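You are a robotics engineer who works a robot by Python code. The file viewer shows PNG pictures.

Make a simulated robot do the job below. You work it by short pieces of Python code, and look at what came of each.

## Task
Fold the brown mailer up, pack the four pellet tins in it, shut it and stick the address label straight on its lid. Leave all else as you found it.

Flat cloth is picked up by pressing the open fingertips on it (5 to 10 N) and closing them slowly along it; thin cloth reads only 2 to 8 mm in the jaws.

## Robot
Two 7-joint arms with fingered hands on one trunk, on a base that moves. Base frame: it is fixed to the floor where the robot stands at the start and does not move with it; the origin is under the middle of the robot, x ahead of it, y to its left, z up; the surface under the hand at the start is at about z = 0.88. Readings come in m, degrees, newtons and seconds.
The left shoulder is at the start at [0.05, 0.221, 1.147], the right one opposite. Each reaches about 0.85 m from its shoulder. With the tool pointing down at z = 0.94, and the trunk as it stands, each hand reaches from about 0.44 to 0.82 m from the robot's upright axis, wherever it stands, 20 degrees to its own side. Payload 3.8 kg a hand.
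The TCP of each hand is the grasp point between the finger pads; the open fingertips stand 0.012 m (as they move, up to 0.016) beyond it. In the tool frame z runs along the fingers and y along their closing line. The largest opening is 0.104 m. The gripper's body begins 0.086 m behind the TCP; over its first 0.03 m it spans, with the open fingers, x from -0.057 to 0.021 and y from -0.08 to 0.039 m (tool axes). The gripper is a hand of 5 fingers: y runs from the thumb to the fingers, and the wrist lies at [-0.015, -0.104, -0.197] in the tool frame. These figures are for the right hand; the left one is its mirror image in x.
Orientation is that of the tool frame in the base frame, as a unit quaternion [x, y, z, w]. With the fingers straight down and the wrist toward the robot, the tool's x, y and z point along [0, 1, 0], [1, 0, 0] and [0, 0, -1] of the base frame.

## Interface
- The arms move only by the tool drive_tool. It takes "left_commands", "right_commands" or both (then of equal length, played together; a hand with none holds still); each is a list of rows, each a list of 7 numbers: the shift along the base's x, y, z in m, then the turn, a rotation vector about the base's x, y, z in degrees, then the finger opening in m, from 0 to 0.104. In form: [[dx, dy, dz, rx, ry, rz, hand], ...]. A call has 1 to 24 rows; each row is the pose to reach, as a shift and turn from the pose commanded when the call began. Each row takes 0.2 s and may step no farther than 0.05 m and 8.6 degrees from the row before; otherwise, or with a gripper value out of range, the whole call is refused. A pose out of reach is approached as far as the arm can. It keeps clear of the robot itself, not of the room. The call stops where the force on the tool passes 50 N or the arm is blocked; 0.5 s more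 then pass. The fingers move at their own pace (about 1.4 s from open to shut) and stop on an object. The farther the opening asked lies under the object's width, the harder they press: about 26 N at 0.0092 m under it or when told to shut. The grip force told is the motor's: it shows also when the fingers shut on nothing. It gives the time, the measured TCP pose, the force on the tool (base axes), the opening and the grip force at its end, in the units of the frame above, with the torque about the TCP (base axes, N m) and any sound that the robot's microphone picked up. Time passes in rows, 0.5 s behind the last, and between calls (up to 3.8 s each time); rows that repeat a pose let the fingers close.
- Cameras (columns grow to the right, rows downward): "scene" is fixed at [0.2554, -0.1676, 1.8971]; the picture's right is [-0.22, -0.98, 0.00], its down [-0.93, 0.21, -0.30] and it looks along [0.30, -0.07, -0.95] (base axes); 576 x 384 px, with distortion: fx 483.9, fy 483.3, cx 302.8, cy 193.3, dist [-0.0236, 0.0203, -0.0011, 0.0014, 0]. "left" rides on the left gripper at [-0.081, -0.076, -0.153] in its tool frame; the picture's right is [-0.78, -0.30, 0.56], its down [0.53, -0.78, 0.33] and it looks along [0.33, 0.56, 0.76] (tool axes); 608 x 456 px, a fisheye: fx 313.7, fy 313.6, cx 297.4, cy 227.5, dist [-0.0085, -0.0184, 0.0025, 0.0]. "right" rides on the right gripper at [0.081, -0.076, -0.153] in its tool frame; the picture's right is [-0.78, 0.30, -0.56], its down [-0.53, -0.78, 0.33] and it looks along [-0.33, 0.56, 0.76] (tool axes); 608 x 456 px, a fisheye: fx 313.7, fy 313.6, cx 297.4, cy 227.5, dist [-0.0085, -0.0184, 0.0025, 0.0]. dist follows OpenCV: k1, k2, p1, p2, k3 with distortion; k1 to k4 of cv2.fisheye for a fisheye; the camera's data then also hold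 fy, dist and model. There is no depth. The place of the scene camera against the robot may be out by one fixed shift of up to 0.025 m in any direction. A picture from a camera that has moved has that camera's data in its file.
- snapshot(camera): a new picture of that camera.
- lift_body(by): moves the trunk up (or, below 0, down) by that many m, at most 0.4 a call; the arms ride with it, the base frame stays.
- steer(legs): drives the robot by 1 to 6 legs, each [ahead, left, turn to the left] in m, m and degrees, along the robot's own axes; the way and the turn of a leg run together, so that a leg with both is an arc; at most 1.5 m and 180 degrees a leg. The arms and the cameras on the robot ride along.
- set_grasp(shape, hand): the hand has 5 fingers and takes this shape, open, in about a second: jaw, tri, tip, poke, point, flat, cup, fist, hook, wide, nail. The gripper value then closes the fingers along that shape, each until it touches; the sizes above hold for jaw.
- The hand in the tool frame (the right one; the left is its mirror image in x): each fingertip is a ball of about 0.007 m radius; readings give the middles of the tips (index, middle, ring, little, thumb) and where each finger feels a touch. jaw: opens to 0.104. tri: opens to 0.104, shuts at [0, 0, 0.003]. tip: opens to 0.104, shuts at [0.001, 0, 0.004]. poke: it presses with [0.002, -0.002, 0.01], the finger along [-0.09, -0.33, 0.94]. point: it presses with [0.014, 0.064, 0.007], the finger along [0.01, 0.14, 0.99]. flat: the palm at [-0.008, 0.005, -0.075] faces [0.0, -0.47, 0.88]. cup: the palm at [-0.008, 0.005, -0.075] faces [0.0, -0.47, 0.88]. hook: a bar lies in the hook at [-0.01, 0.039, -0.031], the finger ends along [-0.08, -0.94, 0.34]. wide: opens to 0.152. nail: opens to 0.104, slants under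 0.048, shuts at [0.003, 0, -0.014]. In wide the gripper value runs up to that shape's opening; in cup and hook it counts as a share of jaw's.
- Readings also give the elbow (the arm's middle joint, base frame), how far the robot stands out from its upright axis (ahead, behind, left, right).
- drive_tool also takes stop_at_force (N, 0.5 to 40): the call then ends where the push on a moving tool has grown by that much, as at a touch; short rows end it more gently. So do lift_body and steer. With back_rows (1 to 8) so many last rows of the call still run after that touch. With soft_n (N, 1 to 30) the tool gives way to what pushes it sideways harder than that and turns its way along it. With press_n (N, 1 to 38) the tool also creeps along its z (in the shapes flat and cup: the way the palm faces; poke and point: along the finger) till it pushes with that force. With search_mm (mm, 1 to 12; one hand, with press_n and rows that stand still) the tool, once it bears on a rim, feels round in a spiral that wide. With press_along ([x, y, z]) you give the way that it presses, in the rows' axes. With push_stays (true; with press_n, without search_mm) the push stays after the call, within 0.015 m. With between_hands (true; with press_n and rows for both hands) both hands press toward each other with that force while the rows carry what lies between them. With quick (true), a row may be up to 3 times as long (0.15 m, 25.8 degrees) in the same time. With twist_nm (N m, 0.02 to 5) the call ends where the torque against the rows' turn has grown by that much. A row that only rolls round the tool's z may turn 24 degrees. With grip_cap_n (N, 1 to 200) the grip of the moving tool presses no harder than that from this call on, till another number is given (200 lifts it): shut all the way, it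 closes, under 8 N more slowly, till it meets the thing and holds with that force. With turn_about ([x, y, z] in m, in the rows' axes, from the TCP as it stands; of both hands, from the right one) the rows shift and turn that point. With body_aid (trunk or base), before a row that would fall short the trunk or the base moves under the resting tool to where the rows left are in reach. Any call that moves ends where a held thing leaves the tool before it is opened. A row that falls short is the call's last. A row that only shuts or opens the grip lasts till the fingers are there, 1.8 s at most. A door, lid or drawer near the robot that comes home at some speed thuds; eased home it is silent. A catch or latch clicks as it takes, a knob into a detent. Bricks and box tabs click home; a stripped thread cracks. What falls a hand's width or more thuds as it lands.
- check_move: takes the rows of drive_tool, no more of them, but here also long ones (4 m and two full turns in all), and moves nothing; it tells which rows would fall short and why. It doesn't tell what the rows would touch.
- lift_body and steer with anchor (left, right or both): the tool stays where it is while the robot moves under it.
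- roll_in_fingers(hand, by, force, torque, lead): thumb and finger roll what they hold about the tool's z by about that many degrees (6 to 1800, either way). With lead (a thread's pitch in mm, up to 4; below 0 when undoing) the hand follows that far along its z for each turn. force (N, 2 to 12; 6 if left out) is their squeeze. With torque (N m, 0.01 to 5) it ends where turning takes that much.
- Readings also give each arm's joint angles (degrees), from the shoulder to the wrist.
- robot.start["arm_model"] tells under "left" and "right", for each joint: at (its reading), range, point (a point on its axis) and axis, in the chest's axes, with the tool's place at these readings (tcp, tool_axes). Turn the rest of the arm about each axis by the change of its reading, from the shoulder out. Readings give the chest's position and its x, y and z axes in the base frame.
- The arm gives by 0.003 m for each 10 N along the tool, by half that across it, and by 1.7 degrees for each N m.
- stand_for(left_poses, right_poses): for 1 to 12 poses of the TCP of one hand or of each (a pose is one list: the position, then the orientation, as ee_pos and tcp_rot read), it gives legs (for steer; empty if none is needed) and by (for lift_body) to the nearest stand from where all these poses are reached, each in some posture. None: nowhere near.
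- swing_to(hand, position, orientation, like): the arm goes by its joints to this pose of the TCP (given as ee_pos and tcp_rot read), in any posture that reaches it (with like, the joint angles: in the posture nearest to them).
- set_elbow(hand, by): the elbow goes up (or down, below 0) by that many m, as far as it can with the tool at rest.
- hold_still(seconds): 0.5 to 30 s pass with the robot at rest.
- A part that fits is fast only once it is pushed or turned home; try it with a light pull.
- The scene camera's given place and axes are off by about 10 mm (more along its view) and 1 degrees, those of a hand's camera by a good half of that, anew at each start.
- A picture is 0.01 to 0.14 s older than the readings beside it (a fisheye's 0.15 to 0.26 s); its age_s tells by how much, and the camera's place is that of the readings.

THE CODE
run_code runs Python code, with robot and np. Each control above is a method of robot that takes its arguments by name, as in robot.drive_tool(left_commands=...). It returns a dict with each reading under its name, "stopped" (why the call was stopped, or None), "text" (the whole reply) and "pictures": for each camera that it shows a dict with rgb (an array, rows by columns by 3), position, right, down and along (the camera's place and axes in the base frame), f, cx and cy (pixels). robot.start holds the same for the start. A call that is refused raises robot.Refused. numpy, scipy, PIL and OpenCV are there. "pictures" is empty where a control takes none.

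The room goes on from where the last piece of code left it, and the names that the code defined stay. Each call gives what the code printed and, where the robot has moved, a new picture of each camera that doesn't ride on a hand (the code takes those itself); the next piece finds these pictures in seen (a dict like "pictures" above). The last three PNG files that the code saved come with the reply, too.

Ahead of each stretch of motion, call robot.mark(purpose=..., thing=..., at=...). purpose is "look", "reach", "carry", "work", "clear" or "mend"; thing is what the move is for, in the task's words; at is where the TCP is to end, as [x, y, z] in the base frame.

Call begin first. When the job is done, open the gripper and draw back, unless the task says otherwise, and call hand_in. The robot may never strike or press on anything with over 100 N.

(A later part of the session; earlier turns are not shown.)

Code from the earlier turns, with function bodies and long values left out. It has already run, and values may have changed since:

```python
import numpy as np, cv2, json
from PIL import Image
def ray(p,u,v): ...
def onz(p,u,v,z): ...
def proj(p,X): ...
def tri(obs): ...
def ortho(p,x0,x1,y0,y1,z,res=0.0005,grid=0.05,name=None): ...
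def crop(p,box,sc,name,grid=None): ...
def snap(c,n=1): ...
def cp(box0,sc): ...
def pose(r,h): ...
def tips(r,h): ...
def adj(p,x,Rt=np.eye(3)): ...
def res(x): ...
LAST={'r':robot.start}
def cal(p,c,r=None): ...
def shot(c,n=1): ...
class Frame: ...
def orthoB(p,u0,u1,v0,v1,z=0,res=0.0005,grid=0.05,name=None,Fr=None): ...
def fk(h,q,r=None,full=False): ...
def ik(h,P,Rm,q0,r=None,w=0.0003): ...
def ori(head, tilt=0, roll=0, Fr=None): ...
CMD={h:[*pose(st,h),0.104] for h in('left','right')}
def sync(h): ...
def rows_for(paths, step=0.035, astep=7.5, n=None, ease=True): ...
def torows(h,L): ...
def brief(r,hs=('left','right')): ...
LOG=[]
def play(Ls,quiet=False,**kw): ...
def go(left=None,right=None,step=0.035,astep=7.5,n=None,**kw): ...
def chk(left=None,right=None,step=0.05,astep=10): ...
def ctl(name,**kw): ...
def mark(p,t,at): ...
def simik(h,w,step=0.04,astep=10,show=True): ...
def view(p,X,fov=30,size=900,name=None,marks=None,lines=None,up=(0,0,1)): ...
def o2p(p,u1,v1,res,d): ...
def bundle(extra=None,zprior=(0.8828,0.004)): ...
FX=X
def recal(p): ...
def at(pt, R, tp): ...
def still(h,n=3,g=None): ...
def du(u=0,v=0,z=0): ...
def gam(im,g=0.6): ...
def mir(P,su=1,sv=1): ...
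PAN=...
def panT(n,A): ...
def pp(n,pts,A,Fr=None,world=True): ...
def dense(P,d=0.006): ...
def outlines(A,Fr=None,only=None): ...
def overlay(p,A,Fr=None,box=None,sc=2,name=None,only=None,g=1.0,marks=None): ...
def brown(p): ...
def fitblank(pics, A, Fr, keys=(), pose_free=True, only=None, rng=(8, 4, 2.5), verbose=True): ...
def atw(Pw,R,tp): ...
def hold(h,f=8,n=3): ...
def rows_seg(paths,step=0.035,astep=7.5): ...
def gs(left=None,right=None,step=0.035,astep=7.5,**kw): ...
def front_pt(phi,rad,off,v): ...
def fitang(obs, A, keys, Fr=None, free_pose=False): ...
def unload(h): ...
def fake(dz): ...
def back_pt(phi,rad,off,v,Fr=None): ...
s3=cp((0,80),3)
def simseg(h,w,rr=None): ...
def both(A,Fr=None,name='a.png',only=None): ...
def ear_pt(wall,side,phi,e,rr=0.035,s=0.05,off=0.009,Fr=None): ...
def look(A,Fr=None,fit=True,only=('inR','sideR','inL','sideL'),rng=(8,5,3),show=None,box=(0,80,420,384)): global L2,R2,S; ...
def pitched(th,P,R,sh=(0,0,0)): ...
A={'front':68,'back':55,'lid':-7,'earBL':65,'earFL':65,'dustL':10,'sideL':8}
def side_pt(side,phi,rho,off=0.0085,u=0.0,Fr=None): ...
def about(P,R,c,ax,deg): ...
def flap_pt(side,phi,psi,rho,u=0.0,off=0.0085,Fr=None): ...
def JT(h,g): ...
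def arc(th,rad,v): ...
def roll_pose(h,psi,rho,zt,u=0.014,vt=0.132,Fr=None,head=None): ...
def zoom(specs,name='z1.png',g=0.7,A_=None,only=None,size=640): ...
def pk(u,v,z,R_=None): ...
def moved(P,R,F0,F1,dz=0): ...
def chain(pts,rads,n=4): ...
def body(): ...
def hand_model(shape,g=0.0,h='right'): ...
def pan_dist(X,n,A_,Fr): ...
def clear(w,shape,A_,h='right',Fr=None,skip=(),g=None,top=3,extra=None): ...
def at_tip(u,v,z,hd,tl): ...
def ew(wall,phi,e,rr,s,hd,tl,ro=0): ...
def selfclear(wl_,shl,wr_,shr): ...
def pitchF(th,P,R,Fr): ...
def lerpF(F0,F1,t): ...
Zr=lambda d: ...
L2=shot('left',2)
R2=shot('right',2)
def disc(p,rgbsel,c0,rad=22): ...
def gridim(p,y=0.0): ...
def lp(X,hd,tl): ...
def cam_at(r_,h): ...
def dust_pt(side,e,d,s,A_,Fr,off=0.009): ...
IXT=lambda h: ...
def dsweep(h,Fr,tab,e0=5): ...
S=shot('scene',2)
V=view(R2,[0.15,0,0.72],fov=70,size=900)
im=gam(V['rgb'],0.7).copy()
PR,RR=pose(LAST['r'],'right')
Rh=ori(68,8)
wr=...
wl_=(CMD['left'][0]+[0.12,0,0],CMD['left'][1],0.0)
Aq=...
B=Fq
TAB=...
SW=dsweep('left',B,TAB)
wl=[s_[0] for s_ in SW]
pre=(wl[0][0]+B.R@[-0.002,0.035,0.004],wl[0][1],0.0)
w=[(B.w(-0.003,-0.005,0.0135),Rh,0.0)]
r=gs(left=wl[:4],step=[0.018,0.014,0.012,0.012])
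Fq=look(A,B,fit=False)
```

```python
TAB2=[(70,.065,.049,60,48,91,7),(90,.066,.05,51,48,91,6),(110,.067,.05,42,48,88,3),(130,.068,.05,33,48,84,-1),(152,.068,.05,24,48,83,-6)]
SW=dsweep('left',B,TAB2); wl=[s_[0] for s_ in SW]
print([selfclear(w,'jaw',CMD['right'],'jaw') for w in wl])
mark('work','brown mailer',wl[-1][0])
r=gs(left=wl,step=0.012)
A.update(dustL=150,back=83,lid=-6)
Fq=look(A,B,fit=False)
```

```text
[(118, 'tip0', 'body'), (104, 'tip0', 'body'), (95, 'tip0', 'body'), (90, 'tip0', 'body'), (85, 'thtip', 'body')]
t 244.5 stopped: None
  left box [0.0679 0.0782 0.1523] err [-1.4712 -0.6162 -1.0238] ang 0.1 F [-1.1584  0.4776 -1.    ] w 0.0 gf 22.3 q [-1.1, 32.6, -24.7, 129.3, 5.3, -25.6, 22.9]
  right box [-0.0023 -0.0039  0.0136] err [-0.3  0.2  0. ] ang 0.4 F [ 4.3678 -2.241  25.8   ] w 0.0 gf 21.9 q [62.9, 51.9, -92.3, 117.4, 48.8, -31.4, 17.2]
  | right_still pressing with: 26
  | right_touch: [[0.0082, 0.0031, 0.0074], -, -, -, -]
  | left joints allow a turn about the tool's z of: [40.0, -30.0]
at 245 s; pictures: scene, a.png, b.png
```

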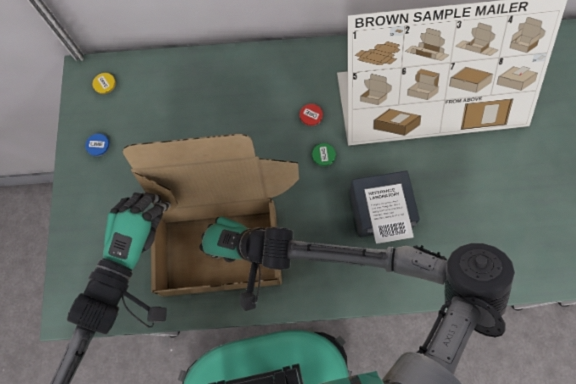

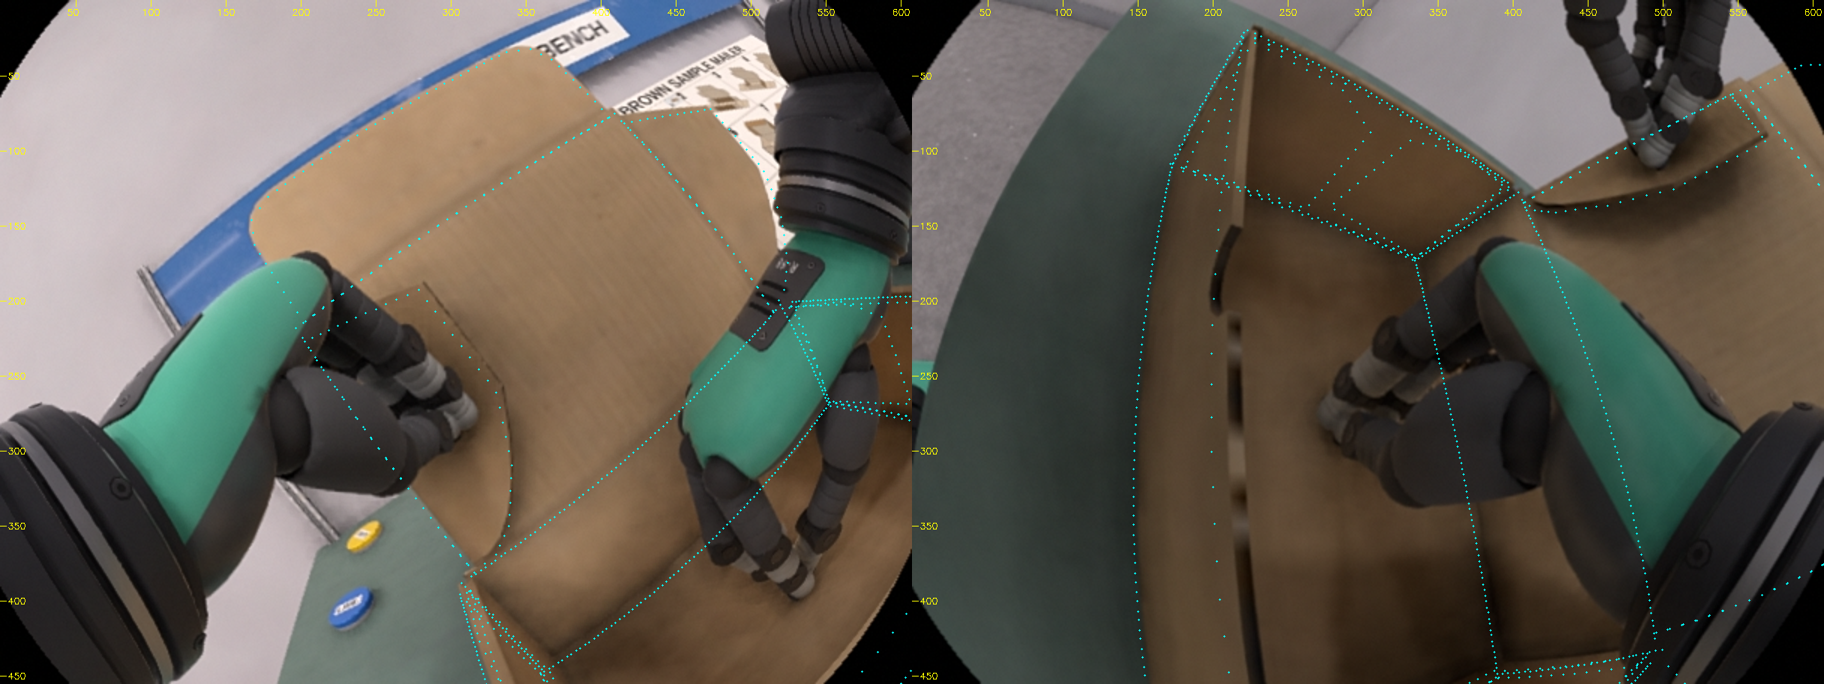

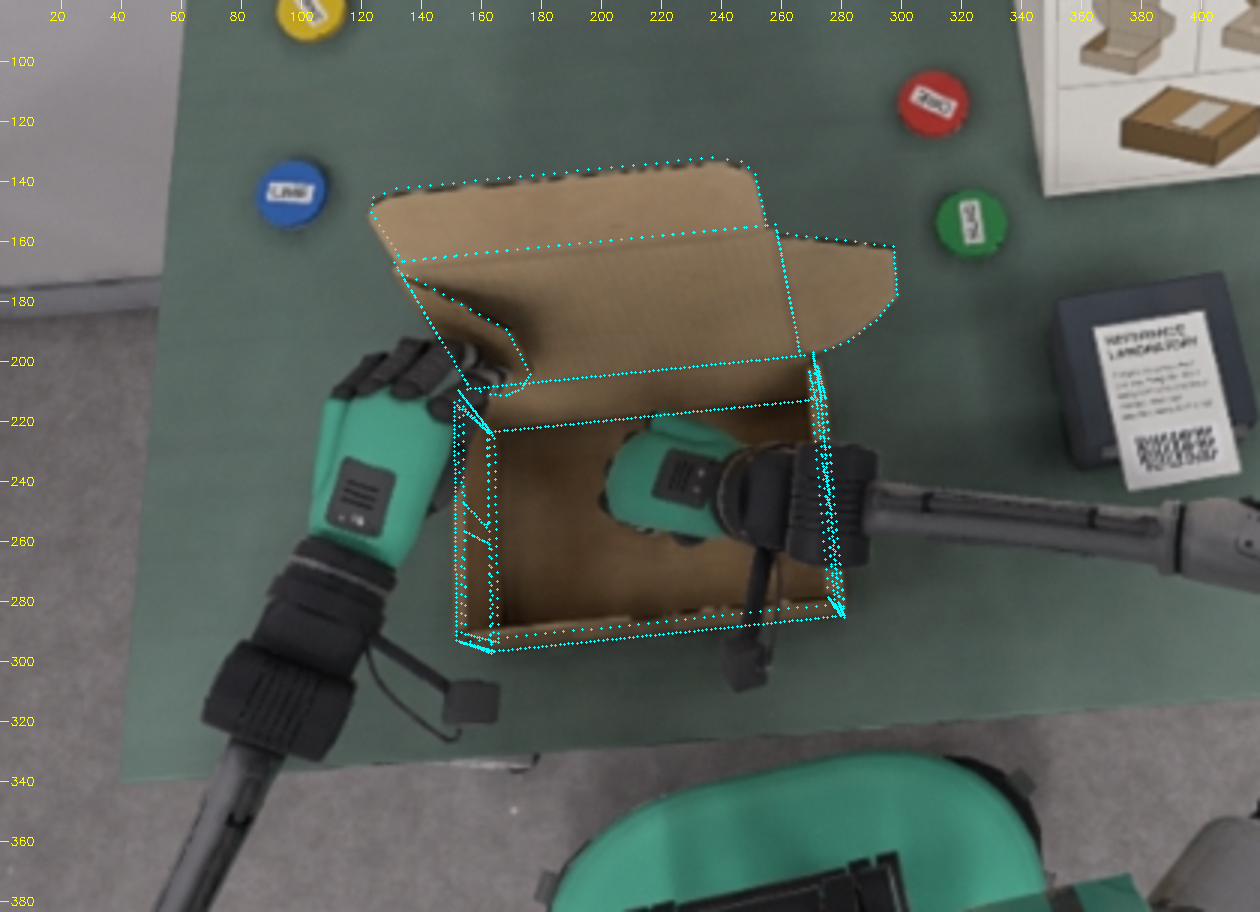

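```python
A.update(dustL=78,back=83.5,lid=-3)
SWR=dsweep('right',B,[(-8,.065,.05,74,48,83.5,-3)]+TAB[1:4]+TAB2); wrs=[s_[0] for s_ in SWR]
preR=(wrs[0][0]+B.R@[-0.002,-0.035,0.004],wrs[0][1],0.0)
wr=[(B.w(-0.003,-0.007,0.035),Rh,0.0),(B.w(-0.005,-0.05,0.095),ori(68,14),0.0),(B.w(0.0,-0.15,0.125),ori(70,30),0.0),(B.w(0.065,-0.218,0.14),ori(74,46),0.0),preR]
wl=[(B.w(0.045,0.074,0.148),ori(-24,44),0.0),(B.w(0.008,0.06,0.13),ori(-27,34),0.0),(B.w(0.0,0.035,0.095),ori(-32,22),0.0),(B.w(-0.002,0.01,0.05),ori(-36,12),0.0),(B.w(-0.003,0.0,0.0135),ori(-38,7),0.0)]
for a,b_ in zip(wl,wr): print(clear(a,'jaw',A,'left'),clear(b_,'jaw',A,'right'),selfclear(a,'jaw',b_,'jaw'))
for w in wrs: print(selfclear(wl[-1],'jaw',w,'jaw'),end=' ')
simseg('left',wl); simseg('right',wr+wrs); chk(left=wl); chk(right=wr+wrs);
```

```text
[(-8, 'dustL', 'fing3'), (32, 'lid', 'tip2'), (54, 'tuck', 'fing2')] [(24, 'base', 'thtip'), (26, 'table', 'thtip'), (31, 'back', 'fing3')] (61, 'tip0', 'body')
[(19, 'dustL', 'fing3'), (57, 'topL', 'tip2'), (58, 'inL', 'tip2')] [(41, 'inR', 'thumb'), (41, 'topR', 'thumb'), (45, 'lid', 'fing3')] (57, 'tip0', 'fing0')
[(39, 'dustL', 'body'), (48, 'front', 'thumb'), (49, 'inL', 'tip3')] [(40, 'topR', 'tip0'), (41, 'sideR', 'tip0'), (44, 'inR', 'tip0')] (134, 'fing0', 'fing0')
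[(31, 'front', 'thumb'), (38, 'base', 'thtip'), (39, 'lid', 'fing3')] [(30, 'dustR', 'tip1'), (62, 'disp', 'thumb'), (69, 'label', 'thumb')] (192, 'fing0', 'tip0')
[(2, 'base', 'thtip'), (4, 'table', 'thtip'), (24, 'front', 'thumb')] [(16, 'dustR', 'fing0'), (38, 'card', 'body'), (66, 'disp', 'thumb')] (201, 'body', 'tip0')
(175, 'body', 'tip0') (156, 'body', 'tip0') (139, 'body', 'tip0') (128, 'body', 'tip0') (112, 'body', 'tip0') (98, 'body', 'tip0') (88, 'body', 'tip0') (75, 'body', 'body') (36, 'body', 'body') [0.045 0.074 0.148] [ -3.  34. -25. 133.   5. -31.  23.] 0.0000 0.0 elb [0.142 0.372 1.013] ws 0.301
[0.008 0.06  0.13 ] [ -2.  37. -28. 138.  10. -43.  22.] 0.0000 0.0 elb [0.148 0.386 1.021] ws 0.278
[0.    0.035 0.095] [  8.  34. -36. 134.  18. -55.  17.] 0.0000 0.0 elb [0.187 0.371 1.016] ws 0.300
[-0.002  0.01   0.05 ] [ 14.  29. -42. 125.  21. -63.  13.] 0.0000 0.0 elb [0.215 0.344 1.008] ws 0.340
[-0.003 -0.     0.013] [ 16.  26. -45. 119.  22. -64.  10.] 0.0000 0.0 elb [0.224 0.33  1.005] ws 0.368
[-0.003 -0.007  0.035] [ 66.  53. -92. 120.  53. -34.  16.] 0.0000 0.0 elb [ 0.317 -0.438  1.175] ws 0.363
[-0.005 -0.05   0.095] [ 70.  67. -90. 128.  69. -29.   2.] 0.0000 0.0 elb [ 0.268 -0.48   1.211] ws 0.325
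[-0.    -0.15   0.125] [ 67.  90. -91. 125. 154. -23. -90.] 0.0001 0.0 elb [ 0.168 -0.514  1.25 ] ws 0.339
[ 0.065 -0.218  0.14 ] [   4.   74.  -21.   99.  163.  -53. -103.] 0.0001 0.0 elb [ 0.171 -0.5    1.176] ws 0.449
[ 0.135 -0.198  0.142] [ 27.  59. -31.  83. 151. -58. -94.] 0.0000 0.0 elb [ 0.229 -0.465  1.127] ws 0.503
[ 0.137 -0.163  0.138] [ 28.  57. -34.  86. 148. -54. -93.] 0.0000 0.0 elb [ 0.238 -0.457  1.118] ws 0.496
[ 0.095 -0.168  0.145] [ 18.  65. -28.  97. 154. -49. -96.] 0.0000 0.0 elb [ 0.201 -0.48   1.138] ws 0.457
[ 0.06  -0.165  0.144] [   4.   71.  -21.  106.  161.  -43. -102.] 0.0000 0.0 elb [ 0.171 -0.494  1.158] ws 0.420
[ 0.045 -0.158  0.142] [ -10.   72.  -11.  114.  163.  -35. -105.] 0.0000 0.0 elb [ 0.148 -0.497  1.163] ws 0.389
[ 0.028 -0.146  0.139] [ -24.   69.   -0.  123.  163.  -24. -108.] 0.0000 0.0 elb [ 0.119 -0.494  1.156] ws 0.351
[ 0.02  -0.131  0.14 ] [ -30.   64.    2.  131.  161.  -10. -110.] 0.0000 0.0 elb [ 0.096 -0.485  1.141] ws 0.314
[ 0.029 -0.113  0.146] [ -25.   60.   -5.  136.  159.    6. -113.] 0.0000 0.0 elb [ 0.097 -0.473  1.119] ws 0.289
[ 0.048 -0.095  0.153] [ -14.   54.  -17.  138.  159.   21. -118.] 0.0000 0.0 elb [ 0.115 -0.452  1.083] ws 0.282
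[ 0.069 -0.079  0.153] [  -7.   43.  -25.  136.  154.   33. -123.] 0.0000 0.0 elb [ 0.13  -0.41   1.039] ws 0.289
every row is in reach
left fingertips at the last pose, as now bent (base frame): [[0.503, -0.028, 0.89], [0.514, -0.014, 0.891], [0.527, -0.002, 0.894], [0.538, 0.007, 0.906], [0.506, -0.019, 0.894]]
every row is in reach
right fingertips at the last pose, as now bent (base frame): [[0.569, -0.098, 1.019], [0.573, -0.115, 1.018], [0.577, -0.132, 1.021], [0.575, -0.149, 1.032], [0.567, -0.107, 1.018]]
at 245 s; pictures: scene
```

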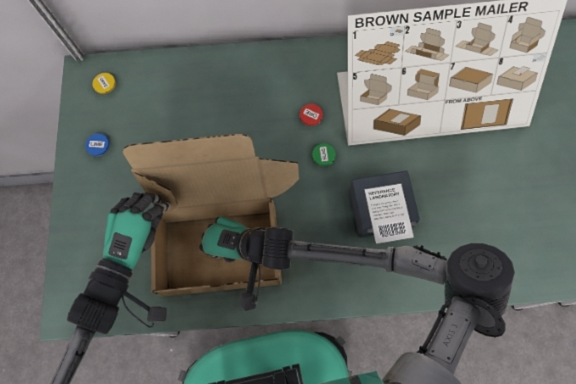

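```python
import inspect, time
print(A); print(B.o, B.yaw)
for n,w in [('wl',wl),('wr',wr),('wrs',wrs)]:
    print(n)
    for p in w: print('  ', np.round(B.b(p[0]),4), np.round(B.R.T@p[1][:,1],2), np.round(B.R.T@p[1][:,2],2), p[2])
```

```text
{'front': 88.5, 'back': 83.5, 'lid': -3, 'earBL': 90, 'earFL': 90, 'dustL': 78, 'sideL': 90, 'topL': 85, 'inL': 95, 'tuck': 3.5, 'earFR': 90, 'earBR': 90, 'sideR': 90, 'topR': 85, 'inR': 95, 'dustR': 2}
[ 0.5084 -0.0208  0.8812] -6.20563074426379
wl
   [0.045 0.074 0.148] [ 0.66 -0.29  0.69] [ 0.63 -0.28 -0.72] 0.0
   [0.008 0.06  0.13 ] [ 0.74 -0.38  0.56] [ 0.5  -0.25 -0.83] 0.0
   [0.    0.035 0.095] [ 0.79 -0.49  0.37] [ 0.32 -0.2  -0.93] 0.0
   [-0.002  0.01   0.05 ] [ 0.79 -0.57  0.21] [ 0.17 -0.12 -0.98] 0.0
   [-0.003  -0.      0.0135] [ 0.78 -0.61  0.12] [ 0.1  -0.08 -0.99] 0.0
wr
   [-0.003 -0.007  0.035] [0.39 0.91 0.14] [ 0.06  0.13 -0.99] 0.0
   [-0.005 -0.05   0.095] [0.36 0.9  0.24] [ 0.09  0.22 -0.97] 0.0
   [-0.    -0.15   0.125] [0.3  0.81 0.5 ] [ 0.17  0.47 -0.87] 0.0
   [ 0.065 -0.218  0.14 ] [0.19 0.67 0.72] [ 0.2   0.69 -0.69] 0.0
   [ 0.1355 -0.1981  0.1417] [0.18 0.64 0.74] [ 0.2   0.71 -0.67] 0.0
wrs
   [ 0.1375 -0.1631  0.1377] [0.18 0.64 0.74] [ 0.2   0.71 -0.67] 0.0
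   [ 0.0948 -0.1683  0.1451] [0.18 0.64 0.74] [ 0.2   0.71 -0.67] 0.0
   [ 0.06   -0.1649  0.1437] [0.21 0.64 0.74] [ 0.23  0.71 -0.67] 0.0
   [ 0.045  -0.1581  0.1424] [0.26 0.62 0.74] [ 0.29  0.68 -0.67] 0.0
   [ 0.0284 -0.1463  0.1387] [0.33 0.58 0.74] [ 0.37  0.64 -0.67] 0.0
   [ 0.0203 -0.1314  0.1396] [0.42 0.52 0.74] [ 0.47  0.58 -0.67] 0.0
   [ 0.0286 -0.1135  0.1462] [0.5  0.45 0.74] [ 0.55  0.5  -0.67] 0.0
   [ 0.0484 -0.0953  0.1529] [0.56 0.36 0.74] [ 0.62  0.4  -0.67] 0.0
   [ 0.0693 -0.0789  0.1533] [0.61 0.27 0.74] [ 0.68  0.3  -0.67] 0.0
at 245 s; pictures: none, as the robot has not moved
```

```python
unload('right')
mark('reach','right dust flap of the mailer (left hand holds the mailer down)',wr[-1][0])
r=gs(left=wl,right=wr,step=0.025)
print(r['stopped'], np.round(r['left_wrist_force'],1), np.round(r['right_wrist_force'],1))
r=hold('left',26,3)
print(r['stopped'], np.round(r['left_wrist_force'],1), np.round(B.b(pose(r,'left')[0]),4))
F_=look(A,B,only=('front','sideL','sideR','tuck','dustR'))
print(F_.o,F_.yaw)
```

```text
t 249.9 stopped: None
  left box [-0.0056  0.0006  0.0127] err [-2.4855  0.8327 -0.8   ] ang 0.1 F [ 1.8651 -0.5013  1.1   ] w 0.0 gf 11.1 q [16.3, 26.9, -46.3, 119.2, 21.8, -63.5, 11.5]
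  right box [ 0.1318 -0.199   0.1401] err [-3.7534 -0.4729 -1.6392] ang 1.4 F [ 0.3112  0.8386 -0.4   ] w 0.0 gf 22.0 q [16.7, 37.0, 0.7, 84.2, 116.5, -74.0, -77.6]
  | left_touch: [-, -, -, -, [-0.017, -0.0323, -0.0692]]
  | left joints allow a turn about the tool's z of: [210.0, -80.0]
  | right joints allow a turn about the tool's z of: [50.0, -110.0]
None [ 1.8 -0.7  1.1] [ 0.4  0.8 -0.4]
t 251.0 stopped: None
  left box [-0.0027 -0.0021  0.0121] err [ 0.1145 -2.1673 -1.4   ] ang 1.4 F [ 2.1244  1.7398 22.8   ] w 0.0 gf 22.6 q [15.9, 27.0, -46.2, 118.7, 21.6, -61.7, 11.3]
  right box [ 0.132  -0.197   0.1391] err [-3.3534  1.4271 -2.6392] ang 1.2 F [0.6418 0.5727 0.9   ] w 0.0 gf 22.5 q [16.6, 37.0, 0.7, 84.3, 116.5, -73.9, -77.6]
  | left_mean force: [1.32, 1.67, 16.63]
  | left_still pressing with: 26
  | right_mean force: [-0.13, 0.07, 0.2]
  | left joints allow a turn about the tool's z of: [210.0, -70.0]
None [ 2.3  1.5 22.8] [-0.0027 -0.0021  0.0121]
fit [ 0.5084 -0.0208  0.8812] -6.21 {} n 3 med 0.0
[ 0.5084 -0.0208  0.8812] -6.205630744263936
at 251 s; pictures: scene, a.png, b.png
```

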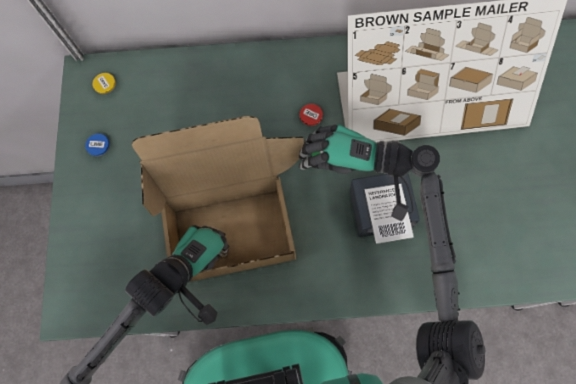

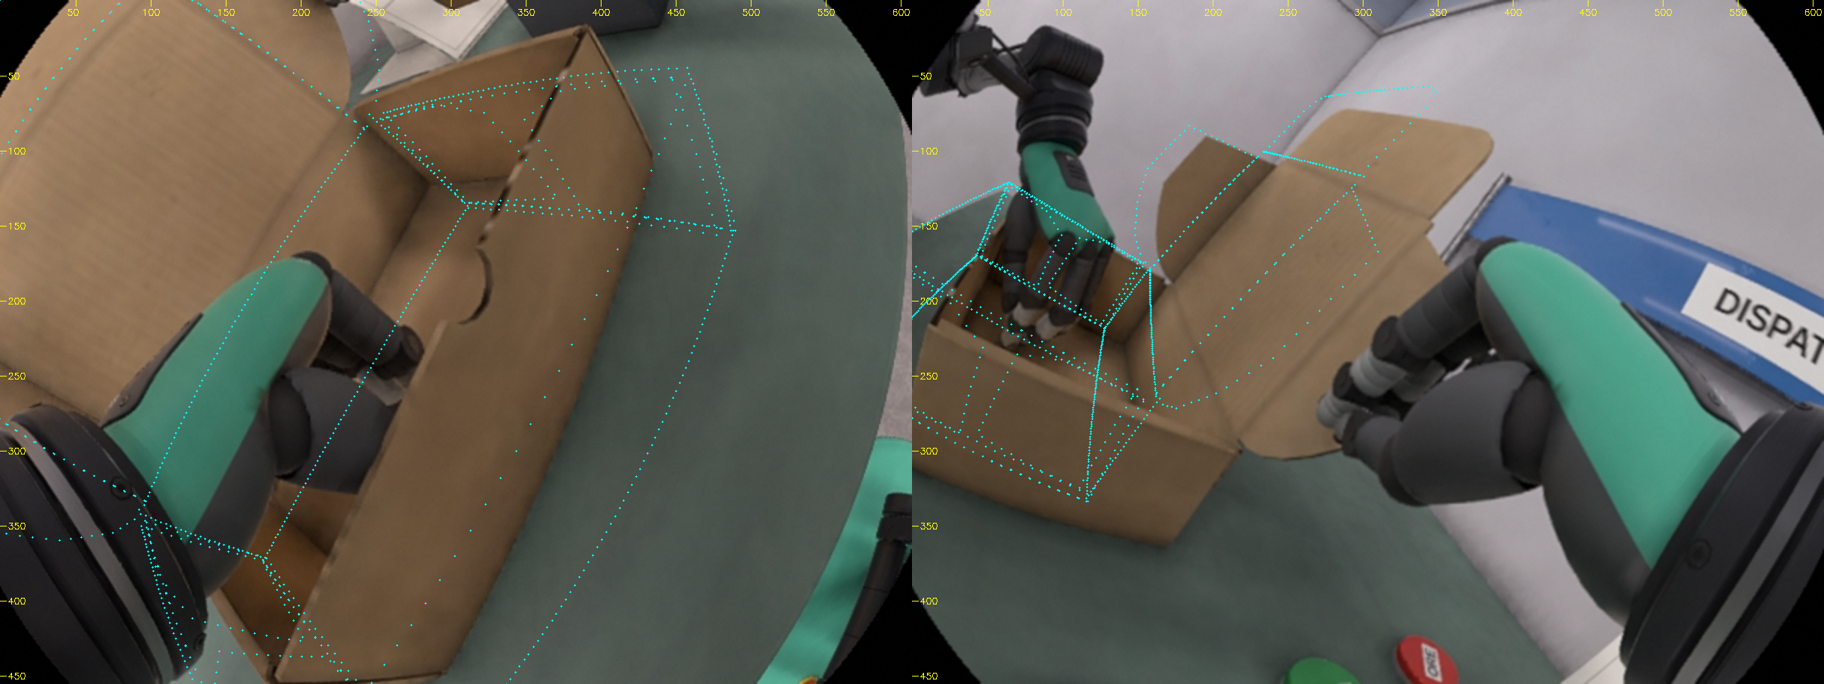

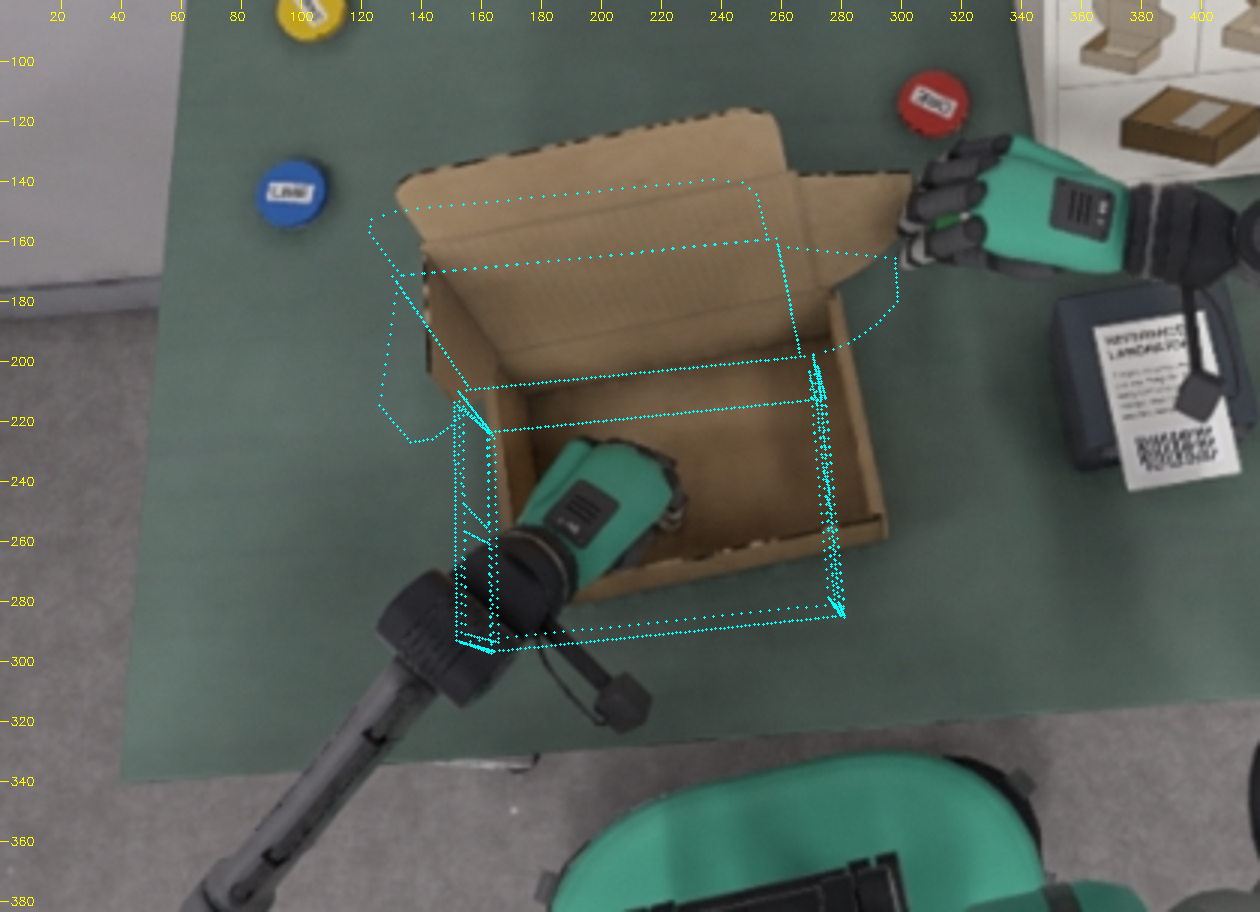

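```python
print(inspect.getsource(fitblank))
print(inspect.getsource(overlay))
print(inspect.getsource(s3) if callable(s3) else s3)
for nm,(u,v) in {'FR':(888,537),'BR':(838,291),'BL':(485,375)}.items():
    print(nm, np.round(onz(S,u/3,80+v/3,0.8812+0.08),4))
print([ (k,np.round(B.w(np.array(p)),4)) for k,p in {'FR':[-0.079,-0.1235,0.08],'BR':[0.079,-0.1235,0.08],'BL':[0.079,0.1235,0.08]}.items()])
print(LOG[-3:] if isinstance(LOG,list) and len(str(LOG[-1]))<500 else type(LOG))
```

```text
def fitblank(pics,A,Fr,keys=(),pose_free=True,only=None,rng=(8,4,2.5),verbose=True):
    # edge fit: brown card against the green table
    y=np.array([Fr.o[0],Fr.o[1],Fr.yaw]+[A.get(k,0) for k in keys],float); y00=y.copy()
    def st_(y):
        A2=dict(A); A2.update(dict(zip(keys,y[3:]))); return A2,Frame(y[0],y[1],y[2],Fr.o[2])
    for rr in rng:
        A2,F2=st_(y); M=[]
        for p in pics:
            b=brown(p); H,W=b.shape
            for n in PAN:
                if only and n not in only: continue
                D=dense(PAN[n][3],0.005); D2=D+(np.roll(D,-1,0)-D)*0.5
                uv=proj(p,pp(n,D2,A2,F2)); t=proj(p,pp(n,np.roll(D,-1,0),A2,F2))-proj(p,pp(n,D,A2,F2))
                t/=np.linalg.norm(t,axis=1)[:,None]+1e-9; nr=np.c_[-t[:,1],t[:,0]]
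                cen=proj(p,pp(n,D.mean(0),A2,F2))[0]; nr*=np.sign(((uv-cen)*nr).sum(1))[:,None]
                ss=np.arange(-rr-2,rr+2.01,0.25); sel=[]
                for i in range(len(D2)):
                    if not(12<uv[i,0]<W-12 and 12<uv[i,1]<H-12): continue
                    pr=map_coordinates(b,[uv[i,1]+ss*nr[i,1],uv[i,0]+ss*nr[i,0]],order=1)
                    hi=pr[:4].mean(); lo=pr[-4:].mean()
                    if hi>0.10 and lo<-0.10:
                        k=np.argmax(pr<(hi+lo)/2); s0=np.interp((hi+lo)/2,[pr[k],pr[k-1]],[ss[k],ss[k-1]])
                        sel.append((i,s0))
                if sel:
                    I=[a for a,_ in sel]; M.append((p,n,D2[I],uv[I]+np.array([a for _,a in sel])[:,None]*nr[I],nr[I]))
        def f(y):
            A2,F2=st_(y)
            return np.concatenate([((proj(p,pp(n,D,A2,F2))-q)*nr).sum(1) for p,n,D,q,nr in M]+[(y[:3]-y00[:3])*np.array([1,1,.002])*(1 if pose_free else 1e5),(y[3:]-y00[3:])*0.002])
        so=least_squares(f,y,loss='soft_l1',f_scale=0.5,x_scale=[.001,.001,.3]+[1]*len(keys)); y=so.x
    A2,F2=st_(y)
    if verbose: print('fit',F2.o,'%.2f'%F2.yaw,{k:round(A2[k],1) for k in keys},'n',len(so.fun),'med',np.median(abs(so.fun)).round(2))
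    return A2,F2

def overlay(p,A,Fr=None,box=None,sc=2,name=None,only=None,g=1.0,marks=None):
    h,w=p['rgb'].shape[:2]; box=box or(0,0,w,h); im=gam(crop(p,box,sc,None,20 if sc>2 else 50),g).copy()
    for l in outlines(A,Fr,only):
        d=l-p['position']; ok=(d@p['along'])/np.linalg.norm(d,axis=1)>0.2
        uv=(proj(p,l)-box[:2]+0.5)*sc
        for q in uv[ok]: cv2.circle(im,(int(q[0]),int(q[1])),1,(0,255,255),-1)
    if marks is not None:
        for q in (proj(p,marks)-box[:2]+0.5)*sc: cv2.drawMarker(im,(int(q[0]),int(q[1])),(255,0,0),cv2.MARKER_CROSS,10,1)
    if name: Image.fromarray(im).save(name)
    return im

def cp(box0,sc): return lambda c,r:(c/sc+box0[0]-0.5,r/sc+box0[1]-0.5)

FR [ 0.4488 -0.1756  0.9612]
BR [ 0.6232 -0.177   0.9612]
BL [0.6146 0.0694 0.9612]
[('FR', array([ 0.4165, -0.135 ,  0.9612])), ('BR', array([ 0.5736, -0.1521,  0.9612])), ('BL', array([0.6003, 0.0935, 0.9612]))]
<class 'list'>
at 251 s; pictures: none, as the robot has not moved
```

```python
F0=Frame(0.535,-0.052,-0.5,0.8812)
A2,F2=fitblank([S,L2,R2],A,F0,keys=('lid','tuck','dustL','dustR'),only=('front','sideL','sideR','tuck','dustR','dustL'),rng=(10,6,4,3))
both(A2,F2); overlay(S,A2,F2,box=(60,80,360,330),sc=4,name='b.png')
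print(F2.b(pose(LAST['r'],'left')[0]))
print(clear((CMD['left'][0],CMD['left'][1],0),'jaw',A2,'left',F2,top=5))
print(clear((CMD['right'][0],CMD['right'][1],0),'jaw',A2,'right',F2,top=5))
```

```text
fit [ 0.5413 -0.0518  0.8812] 0.71 {'lid': np.float64(-2.4), 'tuck': np.float64(4.3), 'dustL': np.float64(81.3), 'dustR': np.float64(4.4)} n 338 med 0.51
[-0.0354  0.0297  0.0121]
[(-4, 'front', 'thumb'), (1, 'base', 'thtip'), (3, 'table', 'thtip'), (31, 'inL', 'body'), (31, 'topL', 'body')]
[(-5, 'dustR', 'tip1'), (38, 'card', 'body'), (56, 'lid', 'tip0'), (66, 'disp', 'thumb'), (73, 'sideR', 'tip0')]
at 251 s; pictures: a.png, b.png
```

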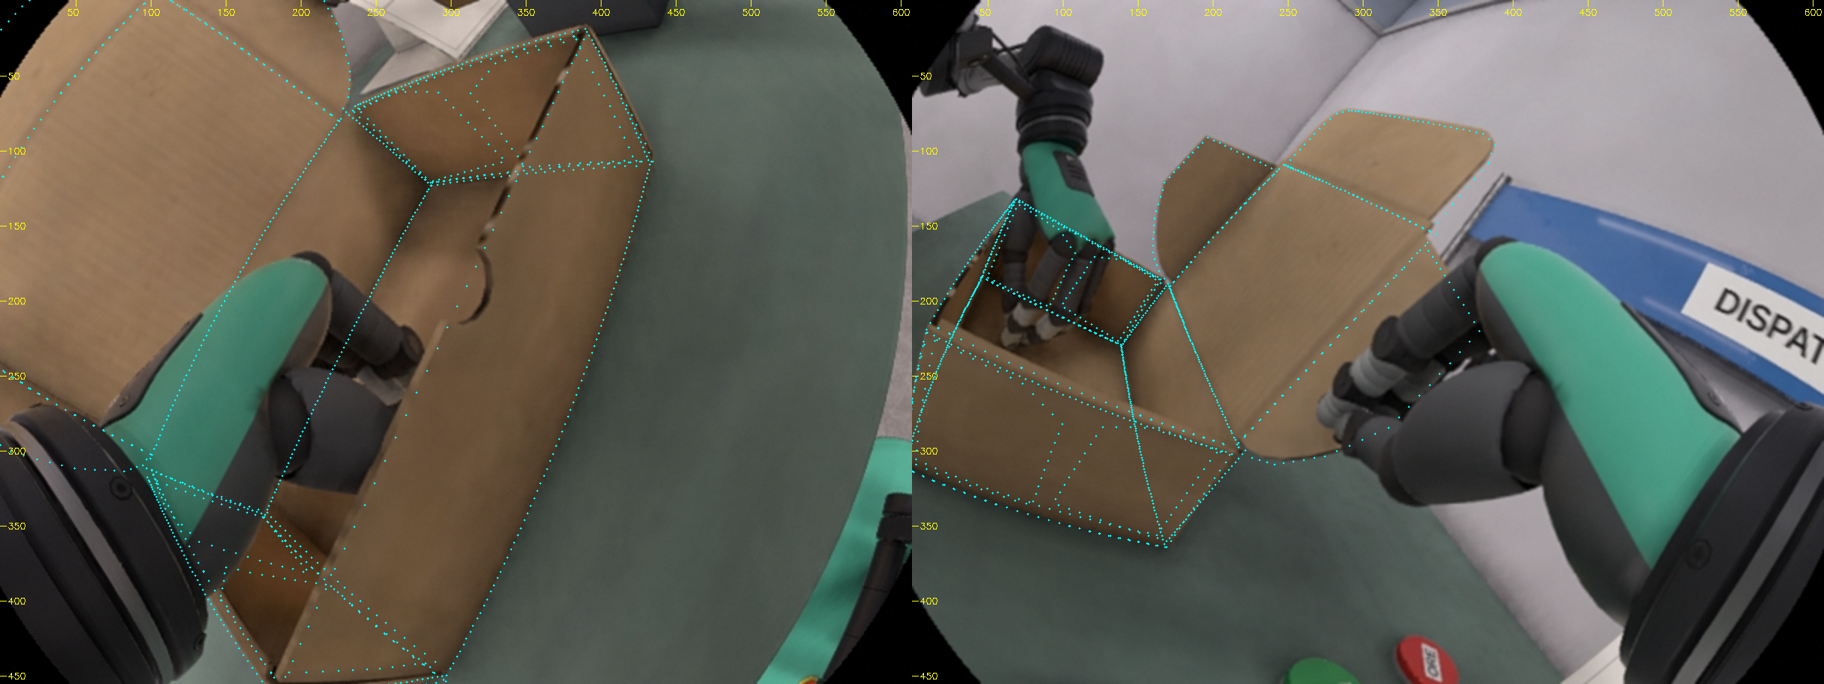

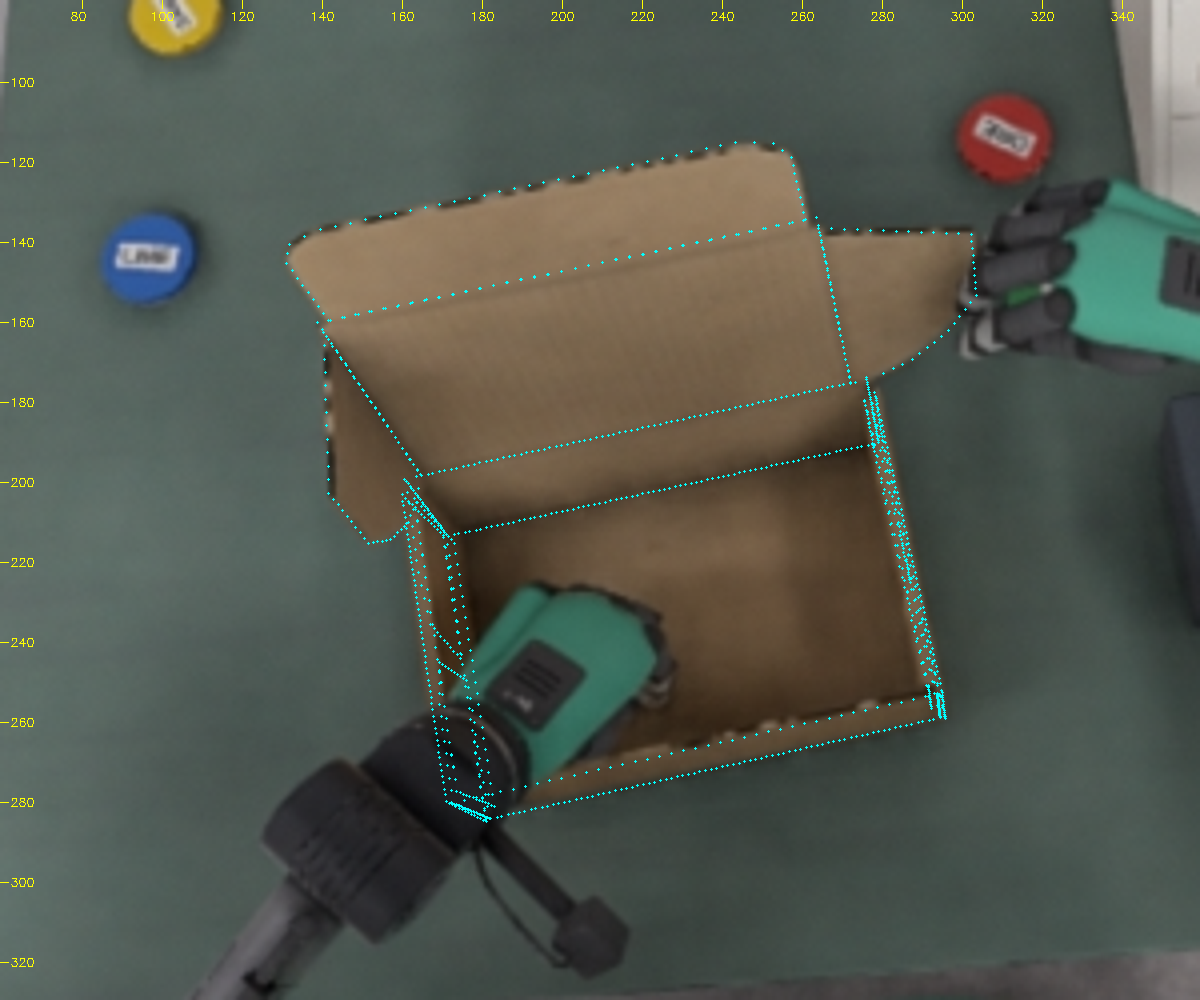

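```python
Bold=B; B=F2; A=dict(A,lid=-2.4,tuck=4.3,dustL=81.3,dustR=4.4)
def mv(w): 
    P,R=moved(w[0],w[1],Bold,B)[:2]; return (P,R,w[2])
pre2=mv(wr[-1]); wrs2=[mv(w) for w in wrs]
cur=(CMD['right'][0],CMD['right'][1],0.0)
print(B.b(cur[0]))
out=(B.w(np.array([0.105,-0.202,0.141])),cur[1],0.0)
for w in [cur,out,pre2]+wrs2:
    print(np.round(w[0],3),clear(w,'jaw',A,'right',B,top=4))
print(chk(right=[out,pre2]+wrs2))
print(FX.keys())
```

```text
[ 0.0781 -0.1815  0.1417]
[ 0.622 -0.232  1.023] [(-5, 'dustR', 'tip1'), (38, 'card', 'body'), (56, 'lid', 'tip0'), (66, 'disp', 'thumb')]
[ 0.649 -0.253  1.022] [(4, 'dustR', 'tip0'), (5, 'card', 'body'), (66, 'disp', 'thumb'), (72, 'lid', 'tip0')]
[ 0.679 -0.248  1.023] [(-20, 'card', 'body'), (20, 'dustR', 'fing0'), (73, 'lid', 'tip0'), (88, 'disp', 'thumb')]
[ 0.681 -0.213  1.019] [(-20, 'card', 'body'), (7, 'dustR', 'fing0'), (42, 'lid', 'fing0'), (61, 'tuck', 'fing0')]
[ 0.638 -0.219  1.026] [(-10, 'dustR', 'fing1'), (18, 'card', 'body'), (39, 'lid', 'tip0'), (64, 'tuck', 'fing0')]
[ 0.603 -0.216  1.025] [(-8, 'dustR', 'tip3'), (47, 'lid', 'tip1'), (55, 'card', 'body'), (63, 'topR', 'thtip')]
[ 0.588 -0.209  1.024] [(5, 'dustR', 'tip3'), (50, 'lid', 'tip2'), (58, 'topR', 'thtip'), (59, 'sideR', 'thtip')]
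[ 0.571 -0.198  1.02 ] [(24, 'dustR', 'tip3'), (49, 'topR', 'thtip'), (50, 'sideR', 'thtip'), (52, 'earBR', 'thtip')]
[ 0.563 -0.183  1.021] [(37, 'dustR', 'tip3'), (45, 'topR', 'thtip'), (46, 'sideR', 'thtip'), (47, 'inR', 'thtip')]
[ 0.571 -0.165  1.027] [(35, 'dustR', 'tip3'), (44, 'lid', 'tip2'), (50, 'topR', 'thtip'), (51, 'inR', 'thtip')]
[ 0.591 -0.146  1.034] [(23, 'dustR', 'tip3'), (25, 'lid', 'tip2'), (48, 'tuck', 'fing2'), (59, 'topR', 'thtip')]
[ 0.612 -0.13   1.035] [(8, 'lid', 'tip2'), (10, 'dustR', 'tip3'), (33, 'tuck', 'fing2'), (62, 'back', 'thtip')]
every row is in reach
right fingertips at the last pose, as now bent (base frame): [[0.611, -0.121, 1.032], [0.617, -0.137, 1.032], [0.623, -0.154, 1.035], [0.624, -0.171, 1.045], [0.61, -0.131, 1.033]]
{'stopped': None, 'text': 'every row is in reach\nright fingertips at the last pose, as now bent (base frame): [[0.611, -0.121, 1.032], [0.617, -0.137, 1.032], [0.623, -0.154, 1.035], [0.624, -0.171, 1.045], [0.61, -0.131, 1.033]]', 'every row is in reach': '', 'right fingertips at the last pose, as now bent (base frame)': [[0.611, -0.121, 1.032], [0.617, -0.137, 1.032], [0.623, -0.154, 1.035], [0.624, -0.171, 1.045], [0.61, -0.131, 1.033]], 'pictures': {}}
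dict_keys(['card', 'labFL', 'labNL', 'labFR', 'labNR', 'red', 'green'])
at 251 s; pictures: scene
```

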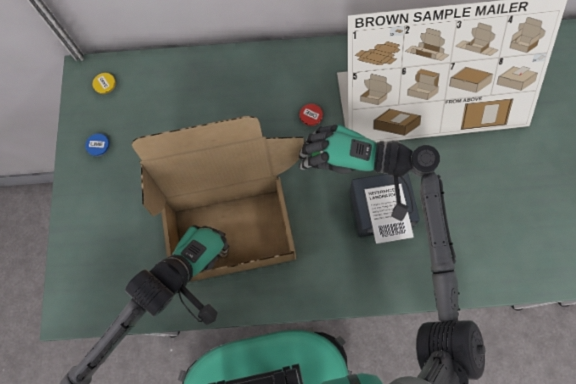

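```python
Image.fromarray(crop(S,(320,0,576,170),5,None,20)).save('c.png')
BLc=onz(S,356.5,139,0.882); BRc=onz(S,528,124.5,0.882); print(BLc,BRc,FX['card'])
def rd(u,v):
    d=ray(S,u,v); d=d[1] if isinstance(d,tuple) else d
    return np.asarray(d).ravel()
n1=np.cross(rd(356.5,139),rd(348,14)); n2=np.cross(rd(528,124.5),rd(574,2))
dd=np.cross(n1,n2); dd/=np.linalg.norm(dd); dd*=np.sign(dd[2]); print(dd)
```

```text
[ 0.7053 -0.3694  0.882 ] [ 0.6565 -0.7662  0.882 ] [ 0.6936 -0.346   0.8833]
[0.2893 0.0682 0.9548]
at 251 s; pictures: c.png
```

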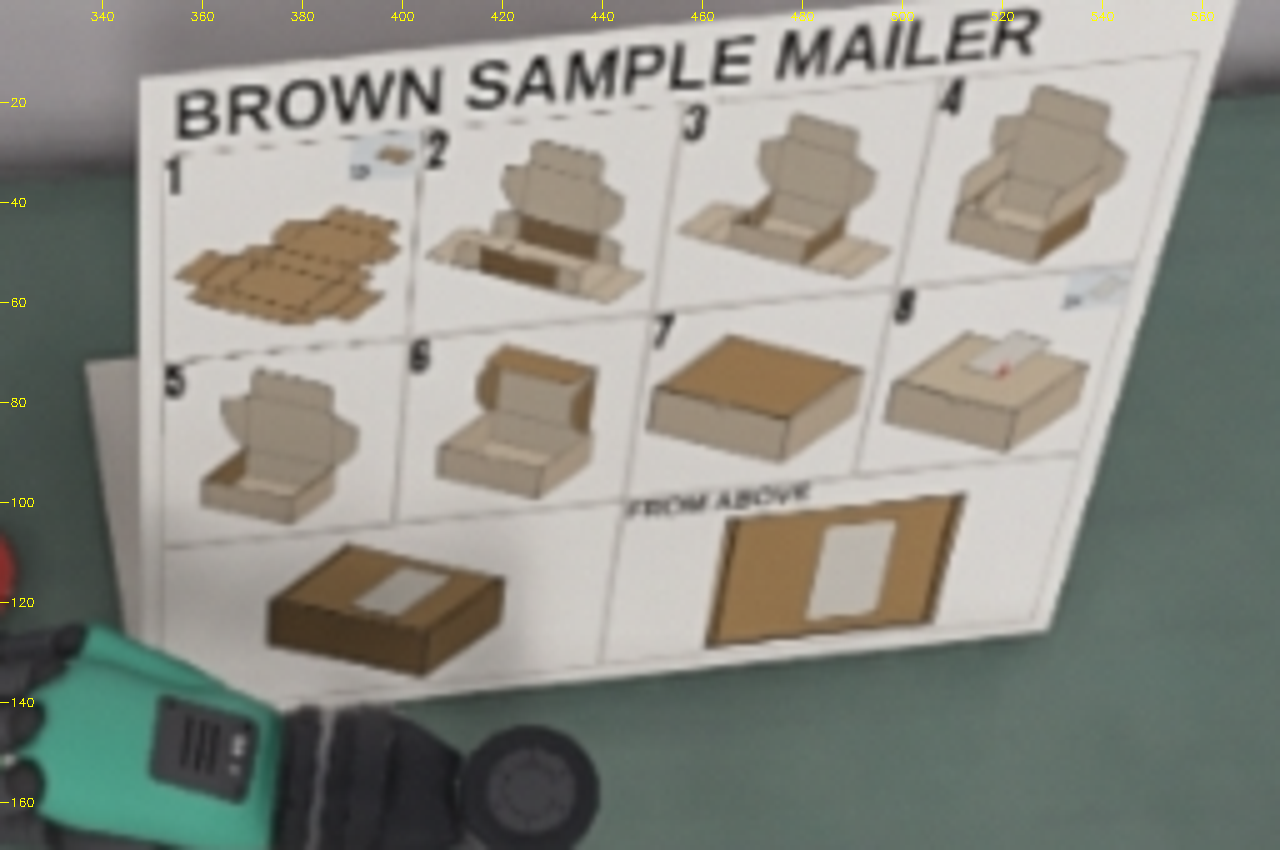

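```python
C0=np.array(FX['card']); Ce=(BRc-BLc)/np.linalg.norm(BRc-BLc); Cu=np.array([0.28,-0.035,0.96]); Cu/=np.linalg.norm(Cu); Cn=np.cross(Ce,Cu)
def card_d(X):
    a=(X-C0)@Ce; b=(X-C0)@Cu; Q=C0+np.clip(a,0,0.43)[:,None]*Ce+np.clip(b,0,0.33)[:,None]*Cu
    return np.linalg.norm(X-Q,axis=1)
def clear(w,shape,A_,h='right',Fr=None,skip=(),g=None,top=3,extra=None):
    Fr=Fr or B; P,R,gg=w; o,nm=hand_model(shape,(gg if gg is not None else 0) if g is None else g,h); X=P+o[:,:3]@R.T; out=[]
    for n in PAN:
        d=pan_dist(X,n,A_,Fr)-o[:,3]
        for s_ in skip:
            if s_[0]==n: d[np.char.startswith(nm,s_[1])]=1
        i=np.argmin(d); out.append((round(d[i]*1000),n,str(nm[i])))
    d=X[:,2]-o[:,3]-0.8795; i=np.argmin(d); out.append((round(d[i]*1000),'table',str(nm[i])))
    d=card_d(X)-o[:,3]; i=np.argmin(d); out.append((round(d[i]*1000),'card',str(nm[i])))
    for nme,(lo,hi) in {'disp':([0.477,-0.44,0.88],[0.595,-0.32,0.957]),'label':([0.44,-0.42,0.945],[0.5,-0.333,0.96]),**(extra or {})}.items():
        d=np.linalg.norm(X-np.clip(X,lo,hi),axis=1)-o[:,3]; i=np.argmin(d); out.append((round(d[i]*1000),nme,str(nm[i])))
    return sorted(out)[:top]
out1=(B.w(np.array([0.085,-0.198,0.141])),cur[1],0.0)
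out2=(B.w(np.array([0.115,-0.205,0.141])),pre2[1],0.0)
pre3=(B.w(np.array([0.135,-0.19,0.140])),pre2[1],0.0)
ok=True
for w in [out1,out2,pre3,wrs2[0]]:
    c=clear(w,'jaw',A,'right',B,top=3); print(np.round(w[0],3),c)
    if any(n=='card' and d<20 for d,n,_ in c): ok=False
if ok:
    mark('work','right dust flap of the mailer',wrs2[-1][0])
    r=gs(right=[out1,out2,pre3,wrs2[0]],step=0.018)
    print(r['stopped'],np.round(r['right_wrist_force'],1))
    F_=look(A,B,only=('front','sideL','sideR','tuck','dustL'),box=(60,80,400,330))
```

```text
[ 0.629 -0.249  1.022] [(6, 'dustR', 'tip1'), (61, 'disp', 'thumb'), (70, 'lid', 'tip0')]
[ 0.659 -0.255  1.022] [(11, 'dustR', 'fing0'), (58, 'card', 'body'), (73, 'disp', 'thumb')]
[ 0.679 -0.24   1.021] [(16, 'dustR', 'fing0'), (43, 'card', 'body'), (65, 'lid', 'tip0')]
[ 0.681 -0.213  1.019] [(7, 'dustR', 'fing0'), (42, 'lid', 'fing0'), (47, 'card', 'body')]
t 253.5 stopped: None
  left box [-0.0349  0.0294  0.012 ] err [ 0.5 -0.3 -0.1] ang 0.4 F [ 2.0148  1.175  23.8   ] w 0.0 gf 22.4 q [15.8, 26.9, -46.2, 118.7, 21.2, -61.6, 11.4]
  right box [ 0.1351 -0.1638  0.134 ] err [-2.3835 -0.7939 -3.7392] ang 1.2 F [-0.1025 -0.1987  0.3   ] w 0.0 gf 21.6 q [38.6, 29.9, -9.0, 58.2, 112.7, -84.3, -84.8]
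  | left_still pressing with: 26
  | left_touch: [[-0.0057, 0.0035, 0.0072], -, -, -, -]
  | right joints allow a turn about the tool's z of: [250.0, -40.0]
None [-0.1 -0.2  0.3]
fit [ 0.5408 -0.0523  0.8812] 0.56 {} n 190 med 0.46
at 254 s; pictures: scene, a.png, b.png
```

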